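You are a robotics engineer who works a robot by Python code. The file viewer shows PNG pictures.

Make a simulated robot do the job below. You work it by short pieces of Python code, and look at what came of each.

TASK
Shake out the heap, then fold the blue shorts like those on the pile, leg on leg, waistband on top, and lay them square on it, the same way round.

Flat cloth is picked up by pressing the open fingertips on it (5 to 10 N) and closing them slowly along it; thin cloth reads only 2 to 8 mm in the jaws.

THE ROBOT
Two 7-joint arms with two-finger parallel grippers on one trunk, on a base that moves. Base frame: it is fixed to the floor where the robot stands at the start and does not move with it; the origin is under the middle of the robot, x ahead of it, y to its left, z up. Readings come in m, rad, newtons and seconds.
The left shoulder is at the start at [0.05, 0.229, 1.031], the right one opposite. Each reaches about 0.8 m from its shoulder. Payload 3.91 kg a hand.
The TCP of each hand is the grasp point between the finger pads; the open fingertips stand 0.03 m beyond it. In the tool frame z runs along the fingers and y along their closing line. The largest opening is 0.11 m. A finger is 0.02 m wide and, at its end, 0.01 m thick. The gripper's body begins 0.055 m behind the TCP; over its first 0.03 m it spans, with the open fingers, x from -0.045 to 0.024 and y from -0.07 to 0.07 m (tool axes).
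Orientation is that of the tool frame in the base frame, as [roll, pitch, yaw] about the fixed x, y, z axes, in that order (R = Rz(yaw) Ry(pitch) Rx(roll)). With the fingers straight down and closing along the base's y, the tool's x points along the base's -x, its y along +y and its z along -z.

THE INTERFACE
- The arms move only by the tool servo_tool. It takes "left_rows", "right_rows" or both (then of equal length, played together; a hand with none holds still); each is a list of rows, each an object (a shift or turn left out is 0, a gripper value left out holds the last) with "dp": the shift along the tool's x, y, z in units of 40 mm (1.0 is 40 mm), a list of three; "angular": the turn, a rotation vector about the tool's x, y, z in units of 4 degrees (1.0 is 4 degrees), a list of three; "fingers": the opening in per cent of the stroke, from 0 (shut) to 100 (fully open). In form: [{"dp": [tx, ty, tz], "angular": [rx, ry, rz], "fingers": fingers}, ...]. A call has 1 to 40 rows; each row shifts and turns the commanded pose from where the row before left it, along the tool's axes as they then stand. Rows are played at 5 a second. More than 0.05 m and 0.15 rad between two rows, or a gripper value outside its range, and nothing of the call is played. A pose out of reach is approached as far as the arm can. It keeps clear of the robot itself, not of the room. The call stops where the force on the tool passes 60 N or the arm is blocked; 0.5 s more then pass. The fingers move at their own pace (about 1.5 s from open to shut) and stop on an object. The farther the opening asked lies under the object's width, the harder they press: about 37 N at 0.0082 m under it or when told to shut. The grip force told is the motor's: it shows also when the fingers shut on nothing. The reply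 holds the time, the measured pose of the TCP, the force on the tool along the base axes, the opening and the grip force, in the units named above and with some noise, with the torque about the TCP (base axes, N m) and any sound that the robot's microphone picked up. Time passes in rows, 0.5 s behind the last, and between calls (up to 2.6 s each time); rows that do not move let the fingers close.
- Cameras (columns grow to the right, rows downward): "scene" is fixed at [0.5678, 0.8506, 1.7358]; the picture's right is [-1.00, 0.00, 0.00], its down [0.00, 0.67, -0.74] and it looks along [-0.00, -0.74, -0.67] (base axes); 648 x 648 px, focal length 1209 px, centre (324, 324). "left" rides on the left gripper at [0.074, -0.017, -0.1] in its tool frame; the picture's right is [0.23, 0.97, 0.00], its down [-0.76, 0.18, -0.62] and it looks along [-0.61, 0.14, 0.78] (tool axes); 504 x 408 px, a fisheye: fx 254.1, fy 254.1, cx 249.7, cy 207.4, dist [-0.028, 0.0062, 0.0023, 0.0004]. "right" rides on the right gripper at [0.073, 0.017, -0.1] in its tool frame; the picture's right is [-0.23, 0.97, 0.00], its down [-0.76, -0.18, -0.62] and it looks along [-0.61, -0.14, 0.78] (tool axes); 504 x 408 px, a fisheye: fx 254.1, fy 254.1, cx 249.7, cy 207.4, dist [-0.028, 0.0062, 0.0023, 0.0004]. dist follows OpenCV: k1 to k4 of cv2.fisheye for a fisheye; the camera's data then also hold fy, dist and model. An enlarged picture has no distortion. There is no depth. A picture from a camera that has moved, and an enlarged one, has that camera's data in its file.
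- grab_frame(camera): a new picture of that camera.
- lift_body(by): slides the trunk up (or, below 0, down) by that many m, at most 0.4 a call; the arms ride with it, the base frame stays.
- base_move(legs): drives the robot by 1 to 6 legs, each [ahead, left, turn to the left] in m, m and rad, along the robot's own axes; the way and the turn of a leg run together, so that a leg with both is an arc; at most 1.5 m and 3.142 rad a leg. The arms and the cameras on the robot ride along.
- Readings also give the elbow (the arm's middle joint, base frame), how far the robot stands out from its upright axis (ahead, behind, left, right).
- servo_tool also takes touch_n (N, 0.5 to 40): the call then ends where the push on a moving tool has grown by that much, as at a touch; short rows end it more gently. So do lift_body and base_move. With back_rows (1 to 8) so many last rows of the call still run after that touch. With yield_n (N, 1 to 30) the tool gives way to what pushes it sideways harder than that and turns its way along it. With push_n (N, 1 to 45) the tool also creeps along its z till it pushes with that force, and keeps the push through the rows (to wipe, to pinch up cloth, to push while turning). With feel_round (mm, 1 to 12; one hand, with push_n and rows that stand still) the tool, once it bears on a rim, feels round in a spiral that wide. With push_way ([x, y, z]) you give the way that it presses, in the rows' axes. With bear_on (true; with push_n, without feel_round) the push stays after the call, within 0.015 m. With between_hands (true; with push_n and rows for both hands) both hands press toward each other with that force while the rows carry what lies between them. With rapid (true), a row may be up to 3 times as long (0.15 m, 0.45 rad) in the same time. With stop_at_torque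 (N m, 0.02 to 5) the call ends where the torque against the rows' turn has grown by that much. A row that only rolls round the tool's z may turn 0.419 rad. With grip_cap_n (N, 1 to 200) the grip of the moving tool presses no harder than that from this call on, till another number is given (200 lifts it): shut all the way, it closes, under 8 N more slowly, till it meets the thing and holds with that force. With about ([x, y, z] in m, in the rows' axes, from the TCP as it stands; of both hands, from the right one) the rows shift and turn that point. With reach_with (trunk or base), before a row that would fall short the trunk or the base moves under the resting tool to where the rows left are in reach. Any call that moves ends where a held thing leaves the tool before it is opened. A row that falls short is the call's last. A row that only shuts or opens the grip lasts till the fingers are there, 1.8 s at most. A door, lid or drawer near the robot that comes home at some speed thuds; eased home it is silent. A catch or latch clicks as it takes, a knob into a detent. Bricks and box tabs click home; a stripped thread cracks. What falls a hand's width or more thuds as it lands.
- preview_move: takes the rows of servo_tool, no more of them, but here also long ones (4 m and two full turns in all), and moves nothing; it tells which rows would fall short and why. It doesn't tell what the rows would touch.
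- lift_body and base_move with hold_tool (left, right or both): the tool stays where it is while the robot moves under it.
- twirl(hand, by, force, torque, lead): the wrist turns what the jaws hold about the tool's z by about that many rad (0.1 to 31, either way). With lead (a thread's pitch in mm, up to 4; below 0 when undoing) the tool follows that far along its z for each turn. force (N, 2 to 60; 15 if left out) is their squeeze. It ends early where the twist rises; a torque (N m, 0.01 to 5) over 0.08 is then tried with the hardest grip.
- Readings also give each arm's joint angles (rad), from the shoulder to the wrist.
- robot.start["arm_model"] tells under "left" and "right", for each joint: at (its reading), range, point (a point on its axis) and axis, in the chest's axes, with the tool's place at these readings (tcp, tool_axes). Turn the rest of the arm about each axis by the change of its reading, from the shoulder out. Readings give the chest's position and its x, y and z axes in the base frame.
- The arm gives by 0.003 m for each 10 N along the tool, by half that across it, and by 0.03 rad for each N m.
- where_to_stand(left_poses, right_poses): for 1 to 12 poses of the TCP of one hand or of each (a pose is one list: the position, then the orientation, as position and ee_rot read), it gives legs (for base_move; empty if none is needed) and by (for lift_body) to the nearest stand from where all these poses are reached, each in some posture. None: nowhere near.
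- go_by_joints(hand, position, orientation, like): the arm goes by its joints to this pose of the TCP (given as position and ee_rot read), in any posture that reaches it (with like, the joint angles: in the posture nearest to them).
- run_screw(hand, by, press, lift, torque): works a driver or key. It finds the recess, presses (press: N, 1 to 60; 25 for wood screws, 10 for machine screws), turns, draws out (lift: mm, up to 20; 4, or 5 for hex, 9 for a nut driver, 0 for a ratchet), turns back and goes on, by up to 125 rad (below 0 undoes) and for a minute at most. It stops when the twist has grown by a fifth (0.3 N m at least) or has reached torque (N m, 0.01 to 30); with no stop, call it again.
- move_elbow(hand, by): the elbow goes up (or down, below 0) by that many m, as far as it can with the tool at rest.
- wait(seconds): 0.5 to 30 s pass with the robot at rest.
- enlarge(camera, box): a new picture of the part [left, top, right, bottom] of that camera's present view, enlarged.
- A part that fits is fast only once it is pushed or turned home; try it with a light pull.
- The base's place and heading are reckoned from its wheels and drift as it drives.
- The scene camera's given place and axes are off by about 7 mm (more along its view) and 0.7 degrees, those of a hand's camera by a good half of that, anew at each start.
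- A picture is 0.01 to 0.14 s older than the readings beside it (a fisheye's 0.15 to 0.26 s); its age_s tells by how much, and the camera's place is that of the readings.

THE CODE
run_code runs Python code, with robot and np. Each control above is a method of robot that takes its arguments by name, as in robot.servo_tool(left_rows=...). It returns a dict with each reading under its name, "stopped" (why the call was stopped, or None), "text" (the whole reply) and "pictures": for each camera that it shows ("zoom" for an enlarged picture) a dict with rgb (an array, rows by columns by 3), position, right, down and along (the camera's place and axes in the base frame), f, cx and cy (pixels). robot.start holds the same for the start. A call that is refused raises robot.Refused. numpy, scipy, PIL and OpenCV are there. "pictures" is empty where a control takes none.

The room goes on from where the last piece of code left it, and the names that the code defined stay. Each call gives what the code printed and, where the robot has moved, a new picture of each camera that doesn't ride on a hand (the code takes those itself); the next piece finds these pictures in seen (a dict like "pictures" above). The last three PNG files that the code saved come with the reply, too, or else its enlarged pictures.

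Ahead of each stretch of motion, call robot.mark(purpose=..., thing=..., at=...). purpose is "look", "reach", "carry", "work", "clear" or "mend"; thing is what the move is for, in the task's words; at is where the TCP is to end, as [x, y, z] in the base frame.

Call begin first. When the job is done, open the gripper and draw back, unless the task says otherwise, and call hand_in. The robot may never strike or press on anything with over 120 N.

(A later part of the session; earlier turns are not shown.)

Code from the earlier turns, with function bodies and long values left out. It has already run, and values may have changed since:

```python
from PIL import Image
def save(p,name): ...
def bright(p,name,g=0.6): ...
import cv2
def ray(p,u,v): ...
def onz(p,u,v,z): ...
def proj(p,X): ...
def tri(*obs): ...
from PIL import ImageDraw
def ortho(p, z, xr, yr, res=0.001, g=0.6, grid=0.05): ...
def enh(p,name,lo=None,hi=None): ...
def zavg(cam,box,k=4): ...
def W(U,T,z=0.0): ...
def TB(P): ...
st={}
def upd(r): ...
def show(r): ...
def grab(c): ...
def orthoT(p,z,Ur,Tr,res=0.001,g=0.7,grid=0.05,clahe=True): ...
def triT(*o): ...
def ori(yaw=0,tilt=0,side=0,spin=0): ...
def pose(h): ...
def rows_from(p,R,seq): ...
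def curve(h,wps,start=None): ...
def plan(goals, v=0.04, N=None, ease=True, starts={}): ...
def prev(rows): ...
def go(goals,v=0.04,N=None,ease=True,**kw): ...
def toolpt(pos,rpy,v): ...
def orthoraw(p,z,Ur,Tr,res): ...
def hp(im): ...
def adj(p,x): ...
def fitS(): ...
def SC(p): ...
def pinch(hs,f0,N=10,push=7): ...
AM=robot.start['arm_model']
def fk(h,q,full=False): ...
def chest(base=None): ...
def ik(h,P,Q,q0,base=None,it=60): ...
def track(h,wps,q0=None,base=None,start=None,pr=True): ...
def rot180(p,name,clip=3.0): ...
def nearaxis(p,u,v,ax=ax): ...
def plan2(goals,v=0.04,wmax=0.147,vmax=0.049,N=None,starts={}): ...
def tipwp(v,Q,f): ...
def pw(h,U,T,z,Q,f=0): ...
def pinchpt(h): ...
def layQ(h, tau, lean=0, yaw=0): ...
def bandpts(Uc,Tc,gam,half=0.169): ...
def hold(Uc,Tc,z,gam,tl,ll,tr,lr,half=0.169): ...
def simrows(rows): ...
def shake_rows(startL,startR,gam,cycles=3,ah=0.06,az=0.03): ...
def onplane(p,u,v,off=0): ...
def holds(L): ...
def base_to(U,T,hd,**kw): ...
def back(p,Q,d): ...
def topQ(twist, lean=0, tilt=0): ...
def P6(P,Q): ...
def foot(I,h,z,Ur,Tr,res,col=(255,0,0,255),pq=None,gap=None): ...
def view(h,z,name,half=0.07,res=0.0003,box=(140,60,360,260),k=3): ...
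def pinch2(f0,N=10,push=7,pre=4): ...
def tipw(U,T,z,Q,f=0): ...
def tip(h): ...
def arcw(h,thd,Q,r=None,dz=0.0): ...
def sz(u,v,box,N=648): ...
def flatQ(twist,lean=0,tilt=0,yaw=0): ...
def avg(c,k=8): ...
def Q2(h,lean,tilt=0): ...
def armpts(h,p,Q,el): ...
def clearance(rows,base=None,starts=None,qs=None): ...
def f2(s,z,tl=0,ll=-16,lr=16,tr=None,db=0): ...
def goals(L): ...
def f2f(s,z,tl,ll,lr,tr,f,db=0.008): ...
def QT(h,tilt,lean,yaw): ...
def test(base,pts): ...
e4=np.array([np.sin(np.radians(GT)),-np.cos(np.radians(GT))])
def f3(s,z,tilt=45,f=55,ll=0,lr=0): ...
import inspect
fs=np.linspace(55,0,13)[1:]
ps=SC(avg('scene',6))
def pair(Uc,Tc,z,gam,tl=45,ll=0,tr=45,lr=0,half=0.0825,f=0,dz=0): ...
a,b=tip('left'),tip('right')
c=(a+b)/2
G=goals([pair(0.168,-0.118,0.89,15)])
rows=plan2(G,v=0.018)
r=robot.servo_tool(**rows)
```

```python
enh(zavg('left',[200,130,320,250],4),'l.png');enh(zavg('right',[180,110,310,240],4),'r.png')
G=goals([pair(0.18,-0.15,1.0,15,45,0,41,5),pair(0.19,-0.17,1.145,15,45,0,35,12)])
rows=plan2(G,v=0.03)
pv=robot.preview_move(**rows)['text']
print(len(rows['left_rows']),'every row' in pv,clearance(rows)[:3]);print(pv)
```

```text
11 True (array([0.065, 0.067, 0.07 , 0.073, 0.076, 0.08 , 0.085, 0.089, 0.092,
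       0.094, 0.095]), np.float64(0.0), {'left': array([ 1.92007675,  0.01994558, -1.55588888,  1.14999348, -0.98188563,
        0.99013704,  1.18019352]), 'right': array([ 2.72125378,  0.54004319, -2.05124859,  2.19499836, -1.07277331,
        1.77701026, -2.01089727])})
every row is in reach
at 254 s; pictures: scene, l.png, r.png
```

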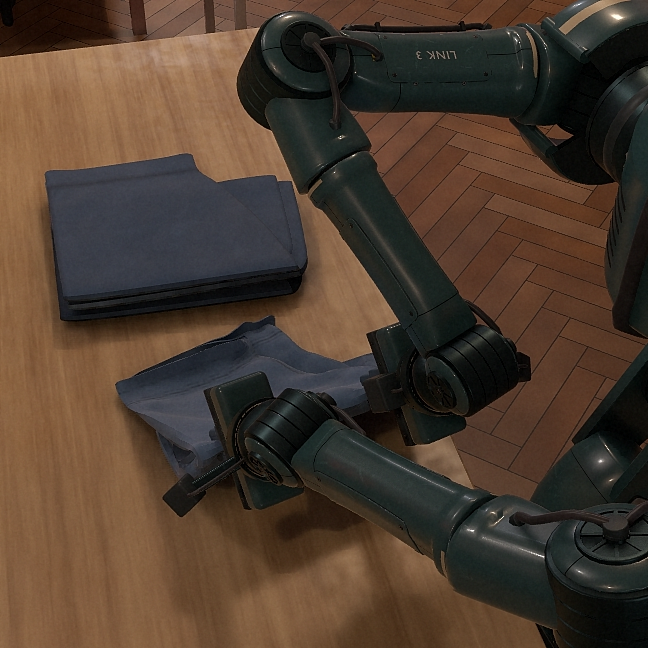

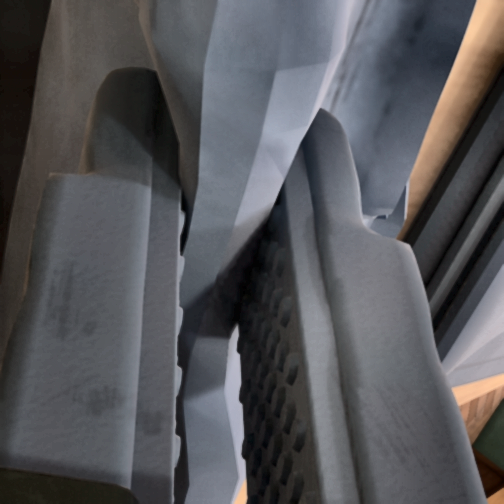

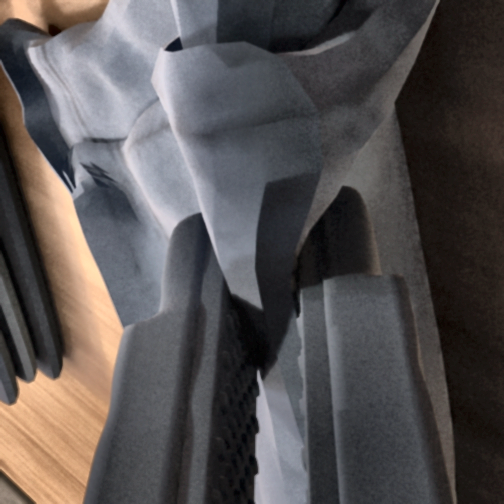

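```python
enh(zavg('left',[190,75,310,195],5),'l.png');enh(zavg('right',[180,70,310,200],5),'r.png')
bright(zavg('scene',[130,380,270,520],6),'s.png',0.5)
```

```text
at 254 s; pictures: l.png, r.png, s.png
```

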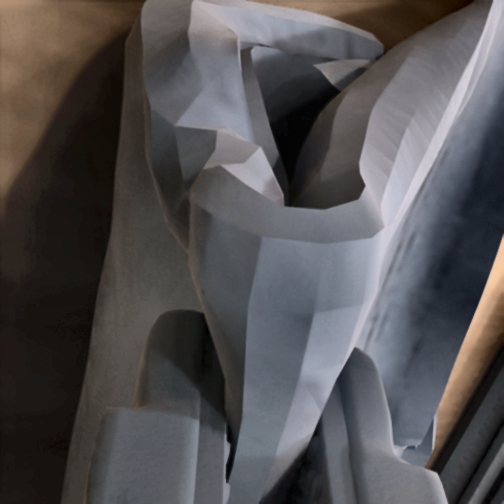

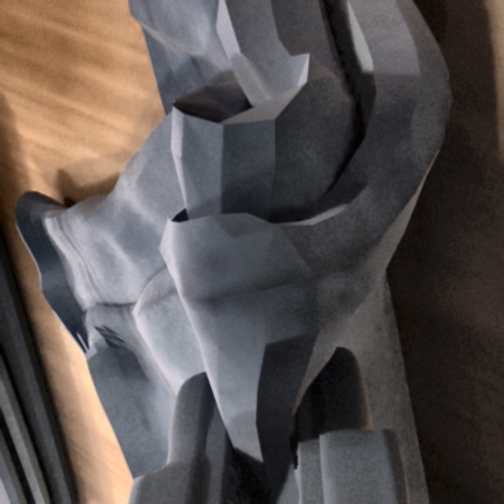

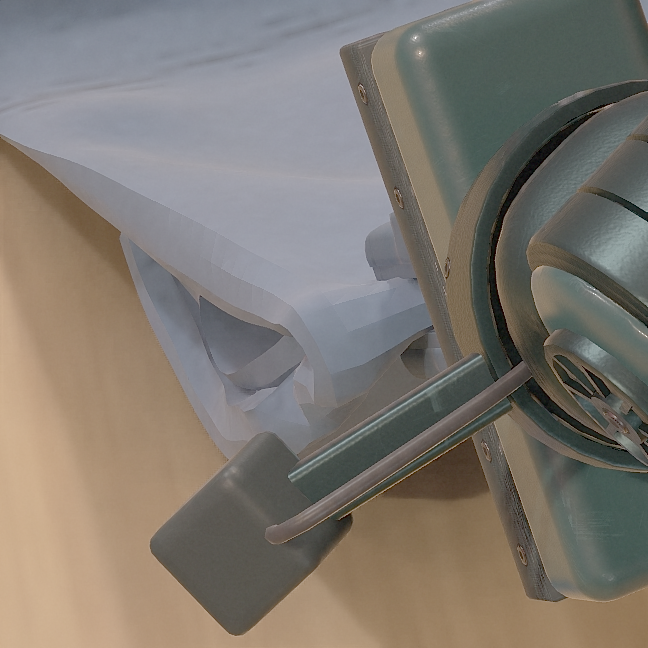

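```python
r=robot.servo_tool(**rows);show(r)
enh(avg('left',3),'l.png');enh(avg('right',3),'r.png')
bright(avg('scene',4),'s.png',0.6)
```

```text
stopped None t 256.3
left UTz [ 0.2641 -0.1284  1.1669] rot [2.359, 0.002, 0.508] F [-0.3, 0.6, -1.0] gap 0.0099 grip 29.8 q [1.922, 0.016, -1.552, 1.141, -0.979, 1.0, 1.176]
right UTz [ 0.1015 -0.1771  1.1686] rot [-2.517, 0.167, -2.504] F [0.1, -0.3, -1.7] gap 0.0086 grip 29.4 q [2.63, 0.574, -1.96, 2.19, -1.108, 1.855, -1.979]
at 258 s; pictures: scene, l.png, r.png, s.png
```

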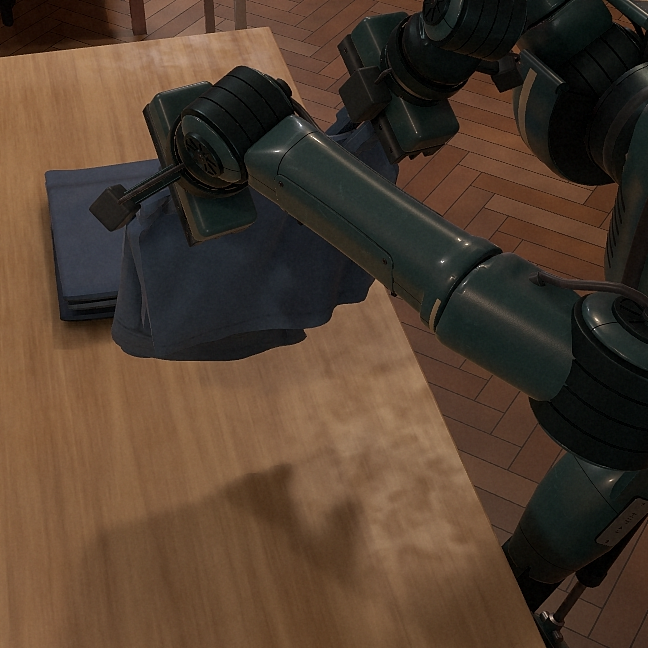

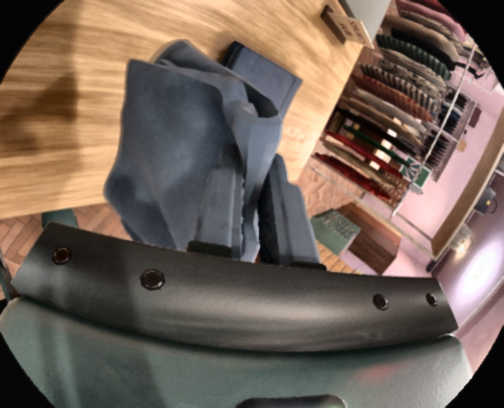

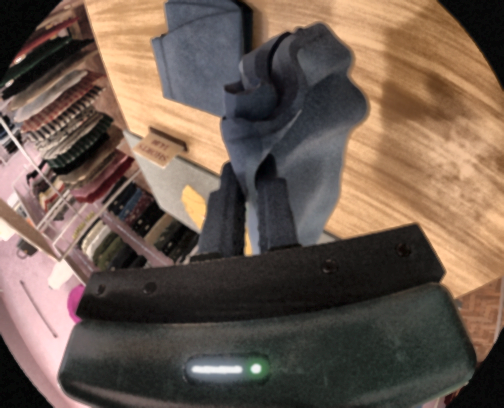

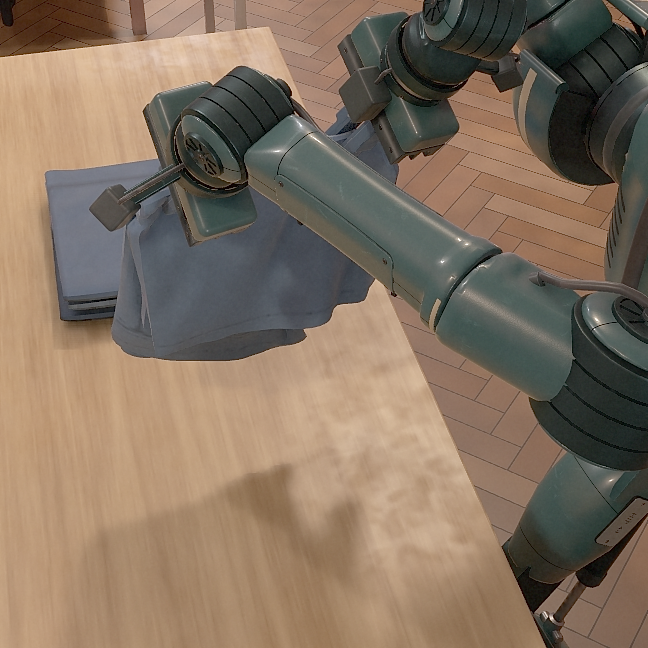

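```python
Ps=SC(zavg('scene',[80,80,420,420],6));Pl=zavg('left',[90,20,330,260],5);Pr=zavg('right',[170,0,400,230],5)
def en2(p,name,g=0.6,sc=1.6):
    im=np.asarray(p['rgb']).astype(np.uint8)
    gg=cv2.cvtColor(im,cv2.COLOR_RGB2LAB); gg[...,0]=cv2.createCLAHE(clipLimit=3.5,tileGridSize=(3,3)).apply(gg[...,0]); im=cv2.cvtColor(gg,cv2.COLOR_LAB2RGB)
    im=(np.clip((im/255.)**g,0,1)*255).astype(np.uint8)
    Image.fromarray(im).save(name)
en2(Ps,'s.png',0.8);en2(Pl,'l.png',0.8);en2(Pr,'r.png',0.8)
print(tip('left'),tip('right'))
```

```text
[ 0.2694776  -0.14885135  1.14562741] [ 0.1119153  -0.1918513   1.14460252]
at 258 s; pictures: s.png, l.png, r.png
```

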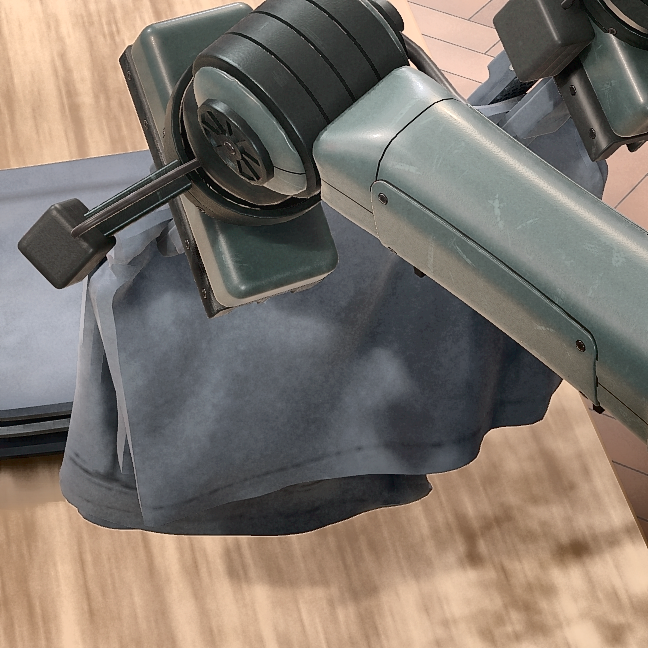

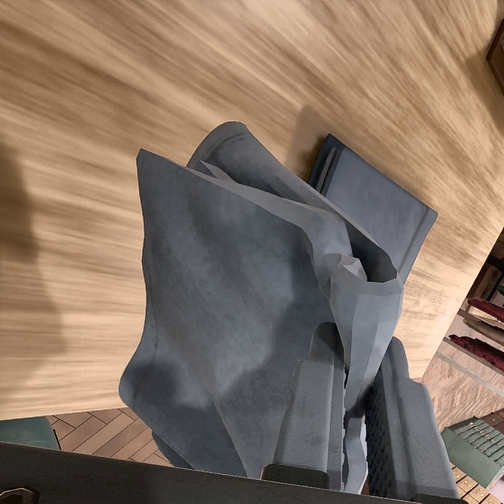

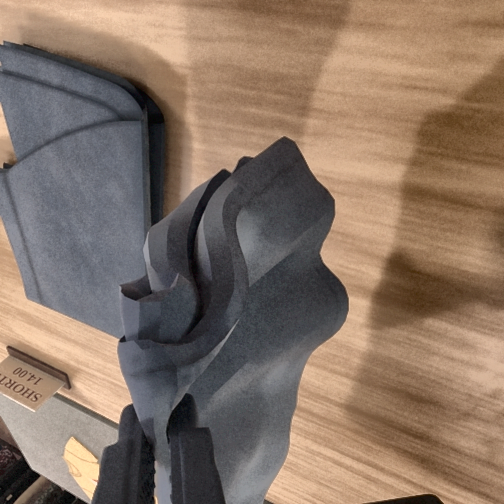

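```python
print('outer hem far',triT((Ps,142,523),(Pl,140,150)))
print('inner hem far',triT((Ps,122,478),(Pl,201,161)))
print('band far',triT((Ps,66,498),(Pl,240,122)))
print('band far b',triT((Ps,85,518),(Pl,222,124)))
print('hem near',triT((Ps,543,420),(Pr,287,137)))
print('hem bulge',triT((Ps,470,462),(Pr,347,300)))
print('loop far',triT((Ps,112,262),(Pl,335,262)))
print('loop near',triT((Ps,500,55),(Pr,122,286)))
print(robot.start['arm_model']['right'])
```

```text
outer hem far (array([ 0.3008, -0.1151,  1.0069]), array([0.0031, 0.0031]))
inner hem far (array([ 0.307 , -0.1393,  1.0155]), array([0.004, 0.004]))
band far (array([ 0.3342, -0.176 ,  0.9779]), array([0.0052, 0.0052]))
band far b (array([ 0.3279, -0.1715,  0.9669]), array([0.0065, 0.0065]))
hem near (array([ 0.0735, -0.2247,  0.9348]), array([0.0025, 0.0025]))
hem bulge (array([ 0.1324, -0.1475,  0.9822]), array([0.0007, 0.0007]))
loop far (array([ 0.3037, -0.0766,  1.1837]), array([0.0046, 0.0046]))
loop near (array([ 0.0847, -0.2357,  1.135 ]), array([0.0202, 0.0202]))
{'at': [2.26282, 0.66951, -1.6242, 1.98339, -0.92241, 1.68826, -1.79874], 'range': [[-1.15192, 2.96706], [-0.40143, 2.56563], [-2.56563, 2.56563], [0.03491, 2.51327], [-2.86234, 2.86234], [-2.00713, 2.00713], [-3.00197, 3.00197]], 'point': [[0.05, -0.1646, 0.0], [0.05, -0.229, 0.0], [0.1061, -0.2867, 0.0465], [0.2474, -0.4057, 0.1622], [0.2843, -0.3181, 0.1861], [0.3304, -0.121, 0.2114], [0.3306, -0.1206, 0.1564]], 'axis': [[0.0, -1.0, 0.0], [0.6381, 0.0, -0.77], [0.6037, -0.6207, 0.5003], [-0.6117, 0.0419, 0.79], [0.2263, 0.9661, 0.124], [-0.9736, 0.2282, -0.0015], [0.003, 0.0063, -1.0]], 'slides': [False, False, False, False, False, False, False], 'tcp': [0.331, -0.1198, 0.0214], 'tool_axes': [[-1.0, 0.0023, -0.003], [0.0022, 1.0, 0.0063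], [0.003, 0.0063, -1.0]]}
at 258 s; pictures: none, as the robot has not moved
```

```python
def onplane(p,u,v,off):
    a,b=tip('left'),tip('right');d=(a-b)[:2];d/=np.linalg.norm(d);nn=np.array([-d[1],d[0]])
    P1=TB(onz(p,u,v,0.8)) if len(np.ravel(onz(p,u,v,0.8)))==3 else None
    P2=TB(onz(p,u,v,1.1))
    f1=(P1[:2]-a[:2])@nn-off;f2=(P2[:2]-a[:2])@nn-off;k=f1/(f1-f2);P=P1+k*(P2-P1)
    return np.round([(P[:2]-a[:2])@d,a[2]-P[2]],3)
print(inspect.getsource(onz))
for nm,u,v in[('band far',66,498),('band',110,527),('band mid',250,535),('band near',430,490),('hem far',142,523),('hem mid',330,478),('hem near',543,420)]:
    print(nm,[onplane(Ps,u,v,o) for o in(-0.03,0,0.03)])
qL=np.array(st['left_joint angles']);qR=np.array(st['right_joint angles'])
def test2(base,pts):
    q={'left':qL.copy(),'right':qR.copy()};print('--',base)
    for (Uc,Tc,z,gam,tl,ll,tr,lr) in pts:
        ws=pair(Uc,Tc,z,gam,tl,ll,tr,lr);P={};s=''
        for h_,w in zip(('left','right'),ws):
            q[h_],e,el=ik(h_,w[0],w[1],q[h_],base,it=150);P[h_]=armpts(h_,w[0],w[1],W(*el));s+=' %s %s %.3f'%(h_[0],q[h_].round(2),e)
        print(Tc,s,'clear %.3f'%min(np.linalg.norm(x-y)-ra-rb for x,ra in P['left'] for y,rb in P['right']))
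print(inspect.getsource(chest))
pts=[(0.22,-0.66,1.13,-2,50,6,38,14),(0.255,-0.69,1.06,-2,55,12,40,18),(0.255,-0.6,0.98,-2,50,8,42,12),(0.255,-0.52,0.925,-2,48,4,44,6),(0.255,-0.437,0.87,-2,45,0,45,0)]
for b in[(-0.21,-0.35,-7),(-0.21,-0.38,-7),(-0.225,-0.39,-7),(-0.21,-0.39,-3)]:
    test2(b,pts)
```

```text
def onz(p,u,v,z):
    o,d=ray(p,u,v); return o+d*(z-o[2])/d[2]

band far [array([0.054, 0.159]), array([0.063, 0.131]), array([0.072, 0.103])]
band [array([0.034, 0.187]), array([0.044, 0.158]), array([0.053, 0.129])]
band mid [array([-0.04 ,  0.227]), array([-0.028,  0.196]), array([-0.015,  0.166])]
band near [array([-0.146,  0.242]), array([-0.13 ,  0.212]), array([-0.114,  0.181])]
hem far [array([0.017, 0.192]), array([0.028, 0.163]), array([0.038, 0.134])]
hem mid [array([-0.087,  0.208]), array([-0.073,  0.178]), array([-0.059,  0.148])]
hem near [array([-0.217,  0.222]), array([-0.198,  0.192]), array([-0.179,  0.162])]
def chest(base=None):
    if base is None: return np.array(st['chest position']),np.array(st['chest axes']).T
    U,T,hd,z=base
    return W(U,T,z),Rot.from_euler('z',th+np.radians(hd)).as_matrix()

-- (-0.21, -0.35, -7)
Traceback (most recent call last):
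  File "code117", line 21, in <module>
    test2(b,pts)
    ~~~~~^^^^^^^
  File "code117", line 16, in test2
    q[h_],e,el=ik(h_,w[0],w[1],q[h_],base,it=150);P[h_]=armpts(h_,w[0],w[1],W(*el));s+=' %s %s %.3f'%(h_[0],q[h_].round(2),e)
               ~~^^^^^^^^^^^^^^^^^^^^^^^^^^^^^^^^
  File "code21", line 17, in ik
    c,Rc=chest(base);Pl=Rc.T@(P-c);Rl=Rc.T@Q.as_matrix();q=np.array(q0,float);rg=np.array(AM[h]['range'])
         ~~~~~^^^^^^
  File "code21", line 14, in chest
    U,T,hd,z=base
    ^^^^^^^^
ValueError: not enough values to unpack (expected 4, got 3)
at 258 s; pictures: none, as the robot has not moved
```

```python
zc=st['chest position'][2];print(zc)
for b in[(-0.21,-0.35,-7),(-0.21,-0.38,-7),(-0.225,-0.39,-7),(-0.21,-0.39,-3)]:
    test2(b+(zc,),pts)
print(AM['left']['range'])
```

```text
1.1397
-- (-0.21, -0.35, -7, 1.1397)
-0.66  l [ 1.85 -0.15 -1.56  0.87 -1.03  0.89  1.08] 0.000 r [ 2.67  0.61 -2.2   2.15 -1.32  1.73 -2.15] 0.000 clear 0.085
-0.69  l [ 1.69 -0.23 -1.63  0.77 -1.12  0.66  1.04] 0.000 r [ 2.45  0.69 -2.25  2.21 -1.64  1.67 -2.07] 0.000 clear 0.074
-0.6  l [ 1.6   0.06 -1.7   1.1  -1.14  0.64  1.01] 0.000 r [ 2.18  0.31 -2.2   2.07 -1.53  1.66 -1.77] 0.000 clear 0.073
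-0.52  l [ 1.5   0.27 -1.68  1.24 -1.11  0.69  0.84] 0.000 r [ 1.99  0.   -2.18  1.8  -1.4   1.68 -1.68] 0.000 clear 0.054
-0.437  l [ 1.4   0.44 -1.66  1.28 -1.05  0.79  0.63] 0.000 r [ 1.78 -0.27 -2.18  1.41 -1.32  1.75 -1.7 ] 0.000 clear 0.033
-- (-0.21, -0.38, -7, 1.1397)
-0.66  l [ 1.85 -0.04 -1.58  1.02 -1.04  0.87  1.12] 0.000 r [ 2.65  0.52 -2.16  2.13 -1.25  1.72 -2.09] 0.000 clear 0.085
-0.69  l [ 1.71 -0.1  -1.65  0.95 -1.14  0.62  1.11] 0.000 r [ 2.46  0.57 -2.25  2.19 -1.56  1.64 -2.  ] 0.000 clear 0.074
-0.6  l [ 1.61  0.16 -1.7   1.21 -1.15  0.63  1.02] 0.000 r [ 2.19  0.2  -2.19  2.02 -1.45  1.63 -1.74] 0.000 clear 0.074
-0.52  l [ 1.5   0.36 -1.68  1.32 -1.1   0.69  0.82] 0.000 r [ 1.99 -0.09 -2.17  1.72 -1.34  1.68 -1.68] 0.000 clear 0.053
-0.437  l [ 1.39  0.52 -1.66  1.33 -1.04  0.81  0.6 ] 0.000 r [ 1.74 -0.35 -2.16  1.3  -1.31  1.79 -1.72] 0.000 clear 0.030
-- (-0.225, -0.39, -7, 1.1397)
-0.66  l [ 1.84 -0.03 -1.56  0.98 -1.03  0.9   1.07] 0.000 r [ 2.63  0.46 -2.17  2.07 -1.25  1.7  -2.11] 0.000 clear 0.085
-0.69  l [ 1.69 -0.09 -1.63  0.91 -1.12  0.65  1.04] 0.000 r [ 2.44  0.52 -2.24  2.13 -1.55  1.62 -2.01] 0.000 clear 0.074
-0.6  l [ 1.59  0.17 -1.67  1.16 -1.13  0.67  0.94] 0.000 r [ 2.18  0.16 -2.19  1.95 -1.44  1.62 -1.77] 0.000 clear 0.069
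-0.52  l [ 1.48  0.36 -1.65  1.26 -1.08  0.74  0.75] 0.000 r [ 1.98 -0.13 -2.17  1.64 -1.34  1.69 -1.73] 0.000 clear 0.048
-0.437  l [ 1.38  0.51 -1.62  1.26 -1.02  0.85  0.54] 0.000 r [ 1.72 -0.38 -2.16  1.2  -1.33  1.81 -1.78] 0.000 clear 0.023
-- (-0.21, -0.39, -3, 1.1397)
-0.66  l [ 1.84 -0.11 -1.55  0.95 -1.02  0.9   1.06] 0.000 r [ 2.69  0.56 -2.18  2.17 -1.22  1.75 -2.04] 0.000 clear 0.085
-0.69  l [ 1.69 -0.18 -1.62  0.88 -1.11  0.66  1.02] 0.000 r [ 2.49  0.62 -2.26  2.24 -1.54  1.68 -1.95] 0.000 clear 0.074
-0.6  l [ 1.59  0.08 -1.67  1.14 -1.12  0.67  0.94] 0.000 r [ 2.2   0.24 -2.2   2.06 -1.43  1.65 -1.68] 0.000 clear 0.069
-0.52  l [ 1.48  0.28 -1.65  1.24 -1.08  0.74  0.76] 0.000 r [ 2.   -0.05 -2.18  1.76 -1.31  1.68 -1.63] 0.000 clear 0.048
-0.437  l [ 1.38  0.43 -1.63  1.25 -1.03  0.86  0.55] 0.000 r [ 1.76 -0.31 -2.18  1.34 -1.27  1.77 -1.67] 0.000 clear 0.023
[[-1.15192, 2.96706], [-0.40143, 2.56563], [-2.56563, 2.56563], [0.03491, 2.51327], [-2.86234, 2.86234], [-2.00713, 2.00713], [-3.00197, 3.00197]]
at 258 s; pictures: none, as the robot has not moved
```

```python
p=SC(grab('scene'));x,y,h=st['robot x, y, heading'];fw=np.array([np.cos(h),np.sin(h),0]);lf=np.array([-np.sin(h),np.cos(h),0]);o0=np.array([x,y,0])
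for u,v in[(506,540),(540,500),(560,455),(608,265),(612,200)]:
    o,d=ray(p,u,v)
    for yy in(-0.06,0,0.06):
        k=(yy-(o-o0)@lf)/(d@lf);P=o+k*d;print((u,v),yy,'ahead %.3f z %.3f'%((P-o0)@fw,P[2]),end=' | ')
    print()
test2((-0.222,-0.345,-7,zc),pts+[(0.255,-0.39,0.89,-2,42,0,40,0)])
```

```text
(506, 540) -0.06 ahead 0.197 z 0.712 | (506, 540) 0 ahead 0.244 z 0.806 | (506, 540) 0.06 ahead 0.291 z 0.900 | 
(540, 500) -0.06 ahead 0.161 z 0.761 | (540, 500) 0 ahead 0.212 z 0.850 | (540, 500) 0.06 ahead 0.262 z 0.939 | 
(560, 455) -0.06 ahead 0.147 z 0.824 | (560, 455) 0 ahead 0.198 z 0.907 | (560, 455) 0.06 ahead 0.250 z 0.991 | 
(608, 265) -0.06 ahead 0.135 z 1.068 | (608, 265) 0 ahead 0.188 z 1.129 | (608, 265) 0.06 ahead 0.240 z 1.191 | 
(612, 200) -0.06 ahead 0.145 z 1.142 | (612, 200) 0 ahead 0.197 z 1.196 | (612, 200) 0.06 ahead 0.248 z 1.251 | 
-- (-0.222, -0.345, -7, 1.1397)
-0.66  l [ 1.83 -0.21 -1.55  0.75 -1.01  0.93  1.01] 0.000 r [ 2.65  0.61 -2.22  2.12 -1.34  1.72 -2.18] 0.000 clear 0.085
-0.69  l [ 1.67 -0.29 -1.59  0.63 -1.08  0.7   0.94] 0.000 r [ 2.42  0.7  -2.25  2.17 -1.67  1.67 -2.11] 0.000 clear 0.074
-0.6  l [ 1.58  0.02 -1.67  1.01 -1.12  0.68  0.94] 0.000 r [ 2.16  0.32 -2.2   2.03 -1.55  1.67 -1.81] 0.000 clear 0.069
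-0.52  l [ 1.49  0.23 -1.66  1.16 -1.09  0.72  0.79] 0.000 r [ 1.98  0.02 -2.18  1.76 -1.42  1.69 -1.72] 0.000 clear 0.051
-0.437  l [ 1.39  0.4  -1.64  1.2  -1.04  0.82  0.6 ] 0.000 r [ 1.77 -0.26 -2.18  1.38 -1.34  1.75 -1.74] 0.000 clear 0.030
-0.39  l [ 1.45  0.52 -1.66  1.3  -1.05  0.88  0.63] 0.000 r [ 1.79 -0.31 -2.09  1.3  -1.3   1.77 -1.75] 0.000 clear 0.030
at 258 s; pictures: none, as the robot has not moved
```

```python
pts=[(0.22,-0.66,1.13,-2,50,10,38,14),(0.255,-0.69,1.06,-2,55,16,40,18),(0.255,-0.6,0.98,-2,50,10,42,12),(0.255,-0.52,0.925,-2,48,5,44,6),(0.255,-0.437,0.87,-2,45,0,45,0),(0.255,-0.39,0.89,-2,42,0,40,0)]
for b in[(-0.235,-0.35,-7),(-0.235,-0.36,-7),(-0.235,-0.345,-9)]: test2(b+(zc,),pts)
```

```text
-- (-0.235, -0.35, -7, 1.1397)
-0.66  l [ 1.85 -0.18 -1.58  0.79 -1.06  0.87  1.08] 0.000 r [ 2.63  0.57 -2.23  2.07 -1.34  1.71 -2.19] 0.000 clear 0.073
-0.69  l [ 1.68 -0.27 -1.64  0.67 -1.14  0.64  1.03] 0.000 r [ 2.4   0.66 -2.24  2.12 -1.67  1.66 -2.12] 0.000 clear 0.062
-0.6  l [ 1.58  0.02 -1.67  0.99 -1.14  0.66  0.94] 0.000 r [ 2.14  0.3  -2.19  1.98 -1.56  1.67 -1.83] 0.000 clear 0.060
-0.52  l [ 1.48  0.23 -1.64  1.12 -1.09  0.73  0.76] 0.000 r [ 1.97 -0.   -2.19  1.7  -1.42  1.69 -1.76] 0.000 clear 0.044
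-0.437  l [ 1.38  0.38 -1.62  1.13 -1.03  0.86  0.55] 0.000 r [ 1.76 -0.28 -2.19  1.31 -1.35  1.76 -1.79] 0.000 clear 0.023
-0.39  l [ 1.44  0.5  -1.64  1.23 -1.04  0.92  0.58] 0.000 r [ 1.77 -0.34 -2.1   1.22 -1.31  1.78 -1.8 ] 0.000 clear 0.023
-- (-0.235, -0.36, -7, 1.1397)
-0.66  l [ 1.85 -0.14 -1.59  0.85 -1.07  0.86  1.09] 0.000 r [ 2.63  0.54 -2.22  2.06 -1.32  1.7  -2.18] 0.000 clear 0.073
-0.69  l [ 1.69 -0.22 -1.65  0.75 -1.15  0.62  1.06] 0.000 r [ 2.4   0.62 -2.24  2.11 -1.64  1.65 -2.09] 0.000 clear 0.062
-0.6  l [ 1.59  0.06 -1.68  1.03 -1.14  0.66  0.95] 0.000 r [ 2.15  0.27 -2.19  1.96 -1.53  1.66 -1.82] 0.000 clear 0.061
-0.52  l [ 1.48  0.26 -1.64  1.15 -1.09  0.73  0.76] 0.000 r [ 1.97 -0.03 -2.18  1.68 -1.4   1.69 -1.76] 0.000 clear 0.044
-0.437  l [ 1.38  0.41 -1.62  1.15 -1.02  0.86  0.54] 0.000 r [ 1.75 -0.31 -2.19  1.27 -1.34  1.77 -1.79] 0.000 clear 0.022
-0.39  l [ 1.44  0.52 -1.63  1.25 -1.03  0.93  0.57] 0.000 r [ 1.76 -0.37 -2.1   1.18 -1.31  1.79 -1.81] 0.000 clear 0.022
-- (-0.235, -0.345, -9, 1.1397)
-0.66  l [ 1.85 -0.14 -1.6   0.83 -1.07  0.85  1.11] 0.000 r [ 2.62  0.55 -2.21  2.04 -1.35  1.69 -2.22] 0.000 clear 0.073
-0.69  l [ 1.69 -0.22 -1.66  0.72 -1.16  0.62  1.08] 0.000 r [ 2.39  0.62 -2.24  2.09 -1.67  1.63 -2.14] 0.000 clear 0.062
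-0.6  l [ 1.59  0.06 -1.69  1.03 -1.15  0.64  0.98] 0.000 r [ 2.14  0.27 -2.19  1.95 -1.56  1.65 -1.86] 0.000 clear 0.063
-0.52  l [ 1.49  0.27 -1.66  1.16 -1.1   0.71  0.79] 0.000 r [ 1.97 -0.03 -2.18  1.68 -1.44  1.69 -1.78] 0.000 clear 0.047
-0.437  l [ 1.38  0.43 -1.63  1.18 -1.03  0.84  0.58] 0.000 r [ 1.75 -0.3  -2.18  1.28 -1.37  1.77 -1.81] 0.000 clear 0.027
-0.39  l [ 1.45  0.55 -1.65  1.28 -1.04  0.9   0.61] 0.000 r [ 1.76 -0.36 -2.09  1.2  -1.33  1.78 -1.83] 0.000 clear 0.027
at 258 s; pictures: none, as the robot has not moved
```

```python
robot.mark(purpose='carry',thing='folded blue shorts',at=[float(x) for x in W(0.255,-0.42,0.89)])
r=base_to(-0.235,-0.35,-7)
print(tip('left'),tip('right'))
enh(avg('left',3),'l.png');enh(avg('right',3),'r.png')
bright(avg('scene',4),'s.png',0.6)
```

```text
stopped None t 261.6
left UTz [ 0.2307 -0.5927  1.1666] rot [2.358, 0.004, 0.213] F [0.1, 0.4, -0.5] gap 0.0099 grip 30.2 q [1.92, 0.017, -1.552, 1.143, -0.979, 0.998, 1.176]
right UTz [ 0.0604 -0.591   1.1684] rot [-2.522, 0.167, -2.801] F [0.3, -0.5, -1.6] gap 0.0086 grip 29.9 q [2.63, 0.576, -1.958, 2.192, -1.105, 1.854, -1.977]
base [-0.238 -0.356  0.   ] -6.9
[ 0.22982855 -0.61387789  1.1453487 ] [ 0.06606029 -0.60799493  1.14431633]
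at 263 s; pictures: scene, l.png, r.png, s.png
```

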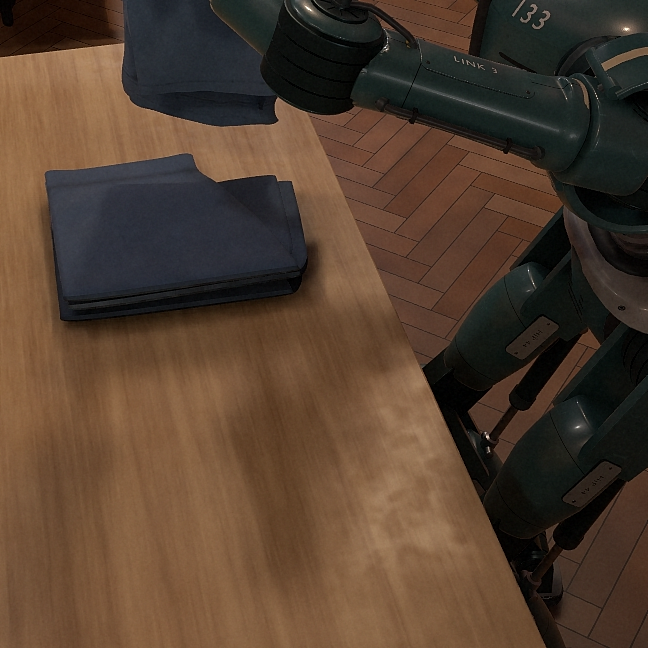

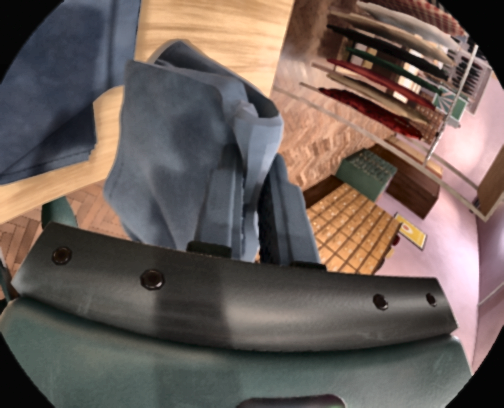

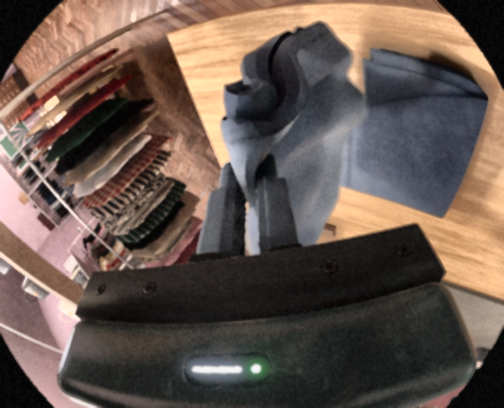

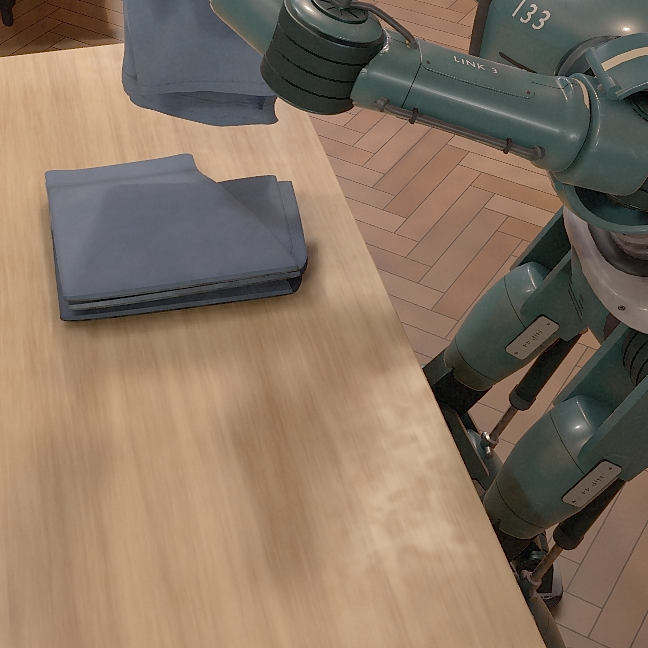

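```python
Pr=avg('right',6);Pl=avg('left',6);Ps=SC(avg('scene',6))
Ur,Tr=(0.0,0.46),(-0.76,-0.32)
ims=[orthoT(p,0.849,Ur,Tr,res=0.001,grid=0.02) for p in(Ps,Pr,Pl)]
I=Image.new('RGB',(sum(i.width for i in ims),ims[0].height));x=0
for i in ims: I.paste(i,(x,0));x+=i.width
I.save('o.png')
Zr=zavg('right',[330,30,504,230],5);en2(Zr,'r.png',0.8)
Zs=SC(zavg('scene',[30,0,330,330],5));en2(Zs,'s.png',0.8)
```

```text
at 263 s; pictures: o.png, r.png, s.png
```

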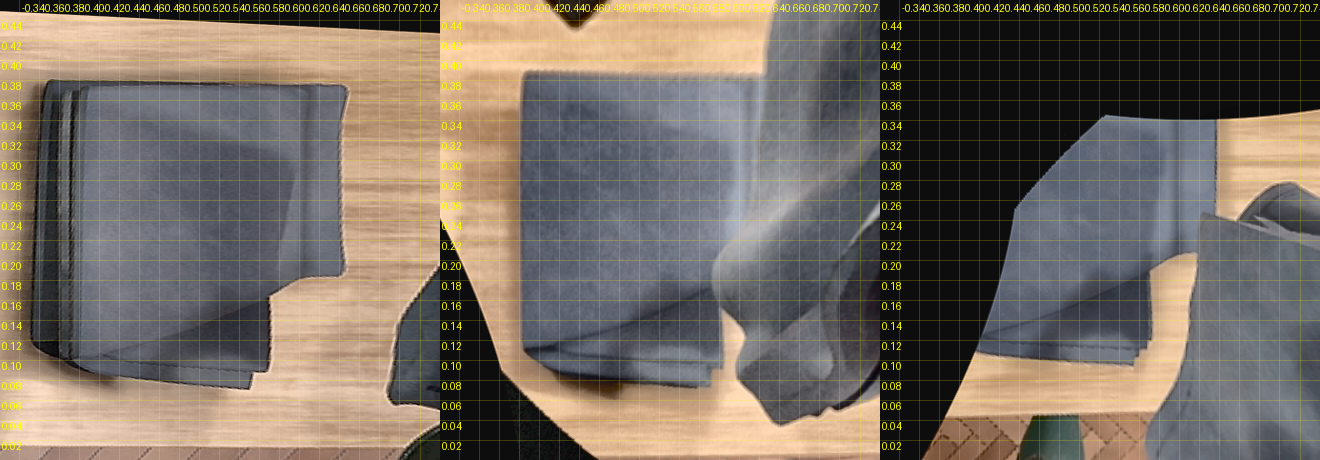

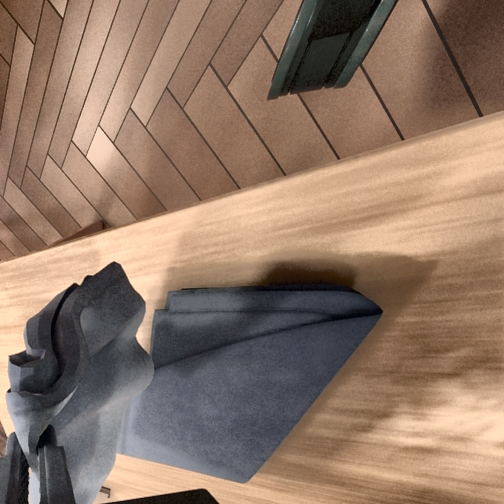

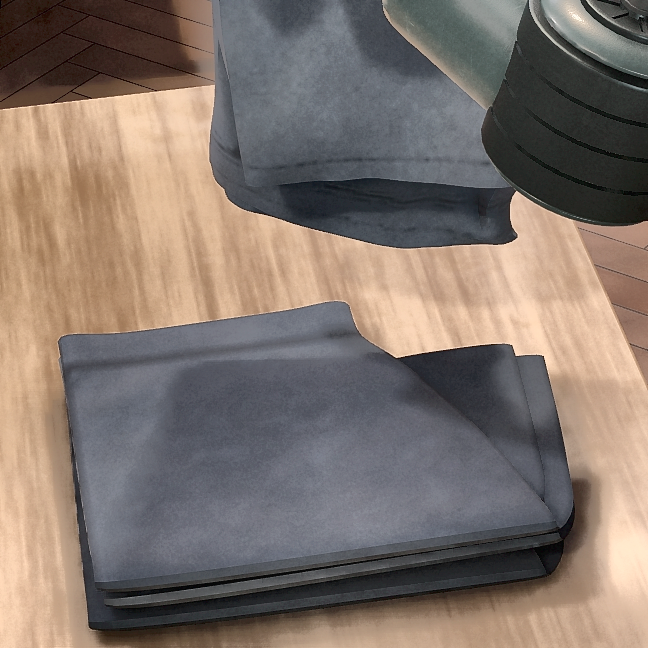

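```python
for nm,u,v in[('band far',212,170),('band far2',228,197),('band mid',400,247),('band near',516,238),('hem far',245,184),('hem mid',380,180),('hem',500,188)]:
    print(nm,[onplane(Zs,u,v,o) for o in(-0.03,0,0.03)])
Zl=zavg('left',[90,20,330,260],5);en2(Zl,'l.png',0.8)
Uc=0.268
path=[(0.21,-0.665,1.135,-2,50,10,38,14),(Uc-0.004,-0.692,1.085,-2,55,17,40,18),(Uc,-0.68,1.04,-2,55,17,40,18),(Uc+0.001,-0.64,1.005,-2,52,14,41,15),(Uc+0.003,-0.58,0.968,-2,50,10,42,11),(Uc+0.004,-0.52,0.928,-2,48,6,44,6),(Uc+0.005,-0.47,0.89,-2,46,2,45,2),(Uc+0.006,-0.437,0.87,-2,45,0,45,0)]
G=goals([pair(*w) for w in path]);rows=plan2(G,v=0.025)
pv=robot.preview_move(**rows)['text']
print(len(rows['left_rows']),pv,clearance(rows)[:3])
```

```text
band far [array([0.035, 0.176]), array([0.036, 0.158]), array([0.036, 0.141])]
band far2 [array([0.027, 0.196]), array([0.028, 0.178]), array([0.029, 0.16 ])]
band mid [array([-0.08 ,  0.247]), array([-0.077,  0.228]), array([-0.073,  0.209])]
band near [array([-0.157,  0.25 ]), array([-0.152,  0.231]), array([-0.147,  0.212])]
hem far [array([0.015, 0.188]), array([0.017, 0.17 ]), array([0.018, 0.153])]
hem mid [array([-0.07 ,  0.196]), array([-0.067,  0.178]), array([-0.064,  0.16 ])]
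hem [array([-0.148,  0.211]), array([-0.143,  0.193]), array([-0.138,  0.174])]
26 every row is in reach (array([0.093, 0.09 , 0.084, 0.078, 0.072, 0.068, 0.065, 0.061, 0.059,
       0.059, 0.06 , 0.061, 0.062, 0.059, 0.057, 0.055, 0.051, 0.047,
       0.042, 0.038, 0.033, 0.029, 0.024, 0.019, 0.015, 0.013]), np.float64(0.0), {'left': array([ 1.36789033,  0.3417688 , -1.58690272,  1.02356479, -1.00393923,
        0.91559954,  0.48424258]), 'right': array([ 1.73533094, -0.30043564, -2.19871589,  1.21225073, -1.35952759,
        1.77211689, -1.84851417])})
at 263 s; pictures: scene, l.png
```

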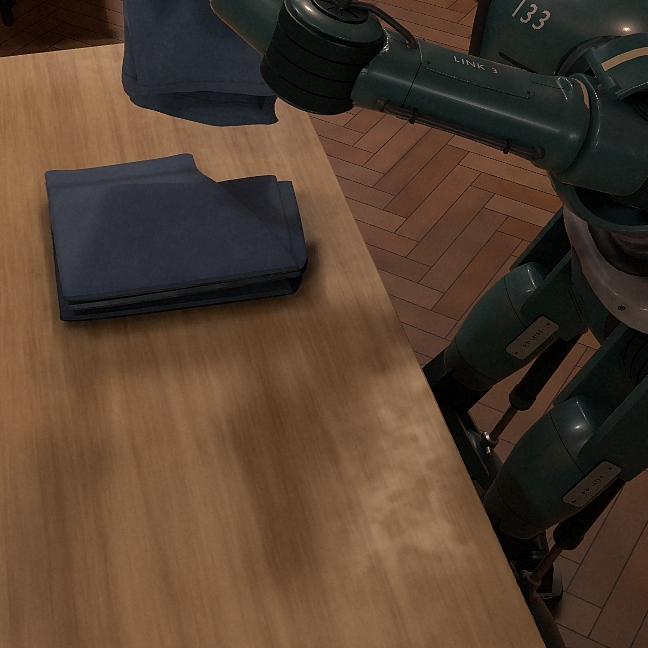

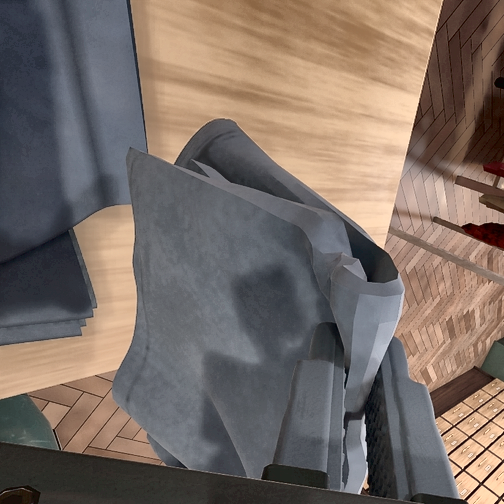

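```python
path=[(0.21,-0.655,1.135,-2,50,10,38,14),(Uc-0.004,-0.677,1.085,-2,55,16,40,18),(Uc,-0.668,1.037,-2,54,16,40,18),(Uc+0.001,-0.63,1.006,-2,52,13,41,15),(Uc+0.003,-0.565,0.964,-2,50,9,42,11)]
G=goals([pair(*w) for w in path]);rows=plan2(G,v=0.022)
pv=robot.preview_move(**rows)['text']
print(len(rows['left_rows']),pv,clearance(rows)[0].min())
if 'every row' in pv:
    r=robot.servo_tool(**rows);show(r)
    print(tip('left'),tip('right'))
    enh(avg('left',3),'l.png');enh(avg('right',3),'r.png')
    Zs=SC(zavg('scene',[0,0,340,340],5));en2(Zs,'s.png',0.8)
```

```text
20 every row is in reach 0.055
stopped None t 267.7
left UTz [ 0.3491 -0.5455  0.9827] rot [2.26, -0.101, 0.341] F [-0.3, 0.2, 0.2] gap 0.0099 grip 29.5 q [1.536, 0.119, -1.644, 1.031, -1.114, 0.684, 0.846]
right UTz [ 0.1832 -0.543   0.9861] rot [-2.403, 0.145, -2.799] F [0.3, -0.7, -1.1] gap 0.0086 grip 29.9 q [2.053, 0.188, -2.143, 1.843, -1.536, 1.696, -1.813]
[ 0.35314755 -0.56839001  0.96371954] [ 0.18825232 -0.56286053  0.96415028]
at 268 s; pictures: scene, l.png, r.png, s.png
```

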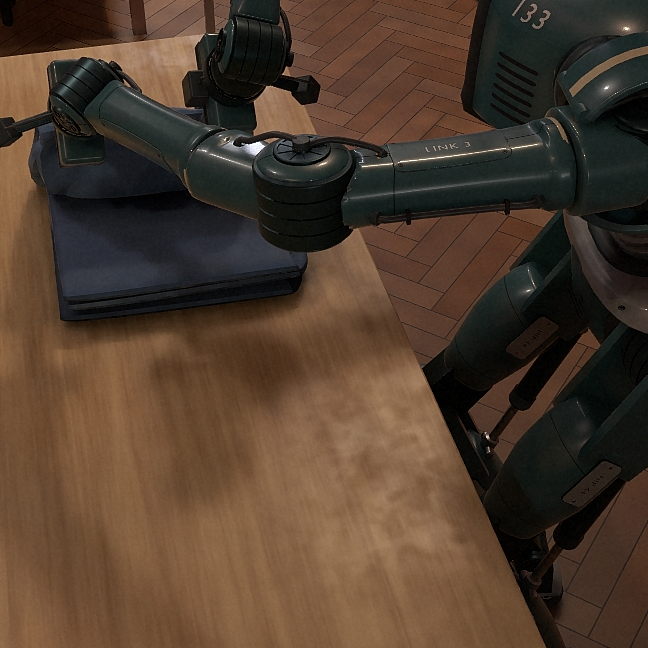

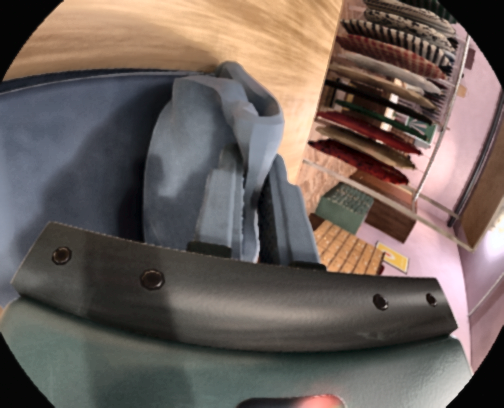

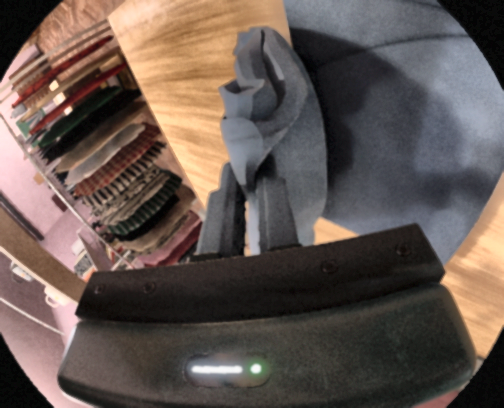

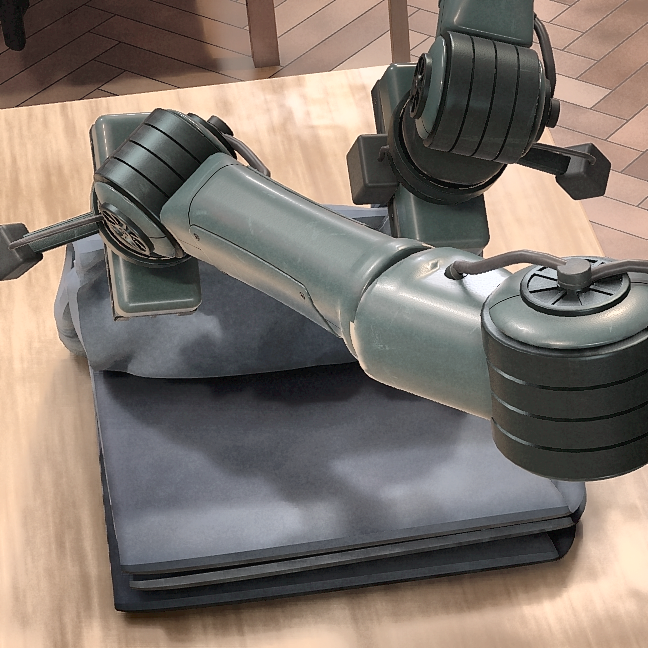

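```python
Zl=zavg('left',[130,20,330,220],5);en2(Zl,'l.png',0.8)
Zr=zavg('right',[190,0,390,200],5);en2(Zr,'r.png',0.8)
Z2=SC(zavg('scene',[0,90,130,220],6))
def mk(p,name,pts,g=0.7):
    en2(p,name,g);I=Image.open(name);d=ImageDraw.Draw(I)
    for P in pts:
        u,v=proj(p,np.array(P));d.ellipse([u-3,v-3,u+3,v+3],outline=(255,0,0))
    I.save(name)
p,Q=pose('left')
pile=[W(0.371,-0.41,0.849),W(0.374,-0.665,0.849),W(0.3725,-0.55,0.849),W(0.373,-0.6,0.849)]
mk(Z2,'s.png',pile+[p+Q.apply([0.074,-0.017,-0.1]),p+Q.apply([0,0,0.03])]+[p+Q.apply([x,y,z]) for x in(-0.024,0.024) for y in(-0.07,0.07) for z in(-0.055,)])
```

```text
at 268 s; pictures: l.png, r.png, s.png
```

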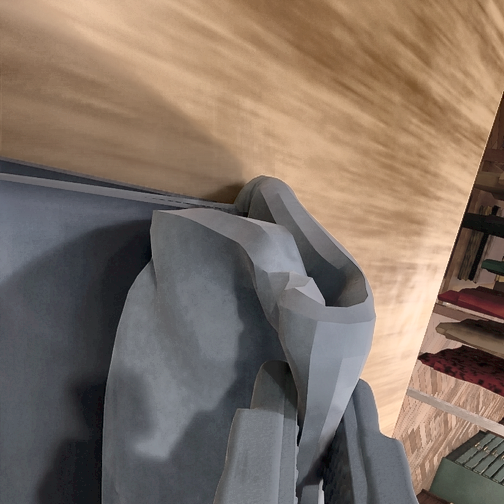

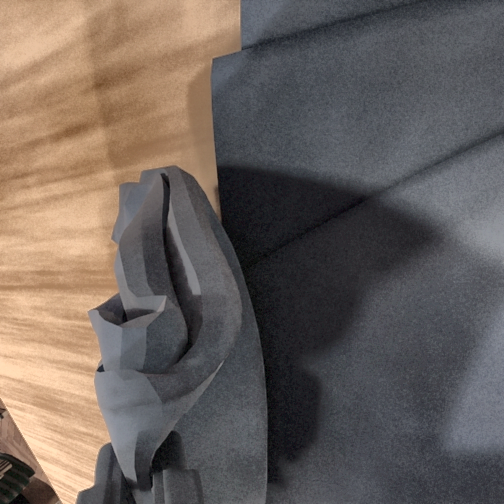

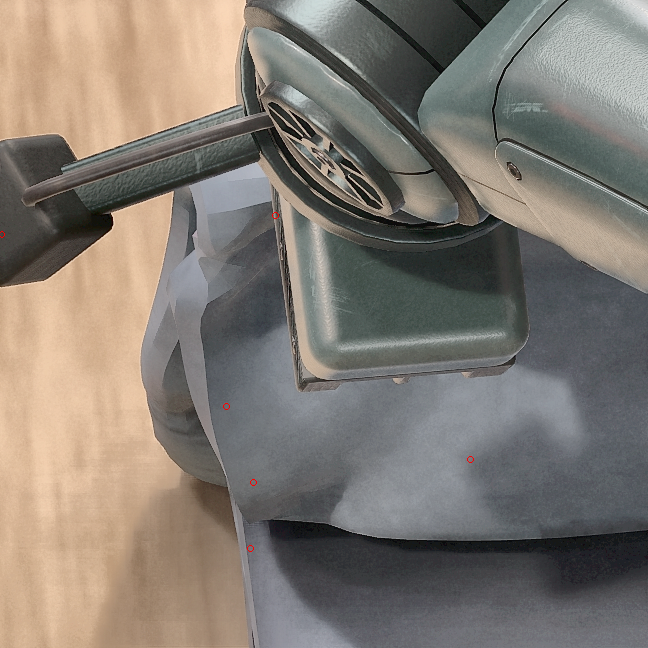

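```python
path=[(0.268,-0.51,0.923,-2,48,4,44,7),(0.266,-0.452,0.877,-2,45,-1,45,3)]
G=goals([pair(*w) for w in path]);rows=plan2(G,v=0.02)
pv=robot.preview_move(**rows)['text']
cl=clearance(rows);print(len(rows['left_rows']),pv,cl[0],cl[2])
if 'every row' in pv and cl[0].min()>0.008:
    r=robot.servo_tool(**rows);show(r)
    print(tip('left'),tip('right'))
    enh(avg('left',3),'l.png');enh(avg('right',3),'r.png')
    Zs=SC(zavg('scene',[0,60,340,400],5));en2(Zs,'s.png',0.8)
```

```text
10 every row is in reach [0.055 0.053 0.05  0.047 0.044 0.04  0.036 0.03  0.026 0.024] {'left': array([ 1.38096578,  0.31655222, -1.59141167,  1.02918071, -1.00444107,
        0.91989263,  0.51478226]), 'right': array([ 1.7842655 , -0.24400555, -2.18994063,  1.36093627, -1.39100977,
        1.74226664, -1.78363009])}
stopped None t 270.2
left UTz [ 0.3504 -0.4347  0.8986] rot [2.36, 0.014, 0.192] F [-0.1, -0.7, -0.2] gap 0.0097 grip 29.2 q [1.381, 0.307, -1.583, 1.014, -1.005, 0.937, 0.504]
right UTz [ 0.1824 -0.4287  0.8969] rot [-2.354, 0.035, -2.885] F [0.9, -1.5, -0.1] gap 0.0086 grip 29.1 q [1.761, -0.227, -2.164, 1.365, -1.426, 1.768, -1.78]
[ 0.3489151  -0.45578019  0.87730831] [ 0.18329144 -0.44996596  0.87574636]
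at 270 s; pictures: scene, l.png, r.png, s.png
```

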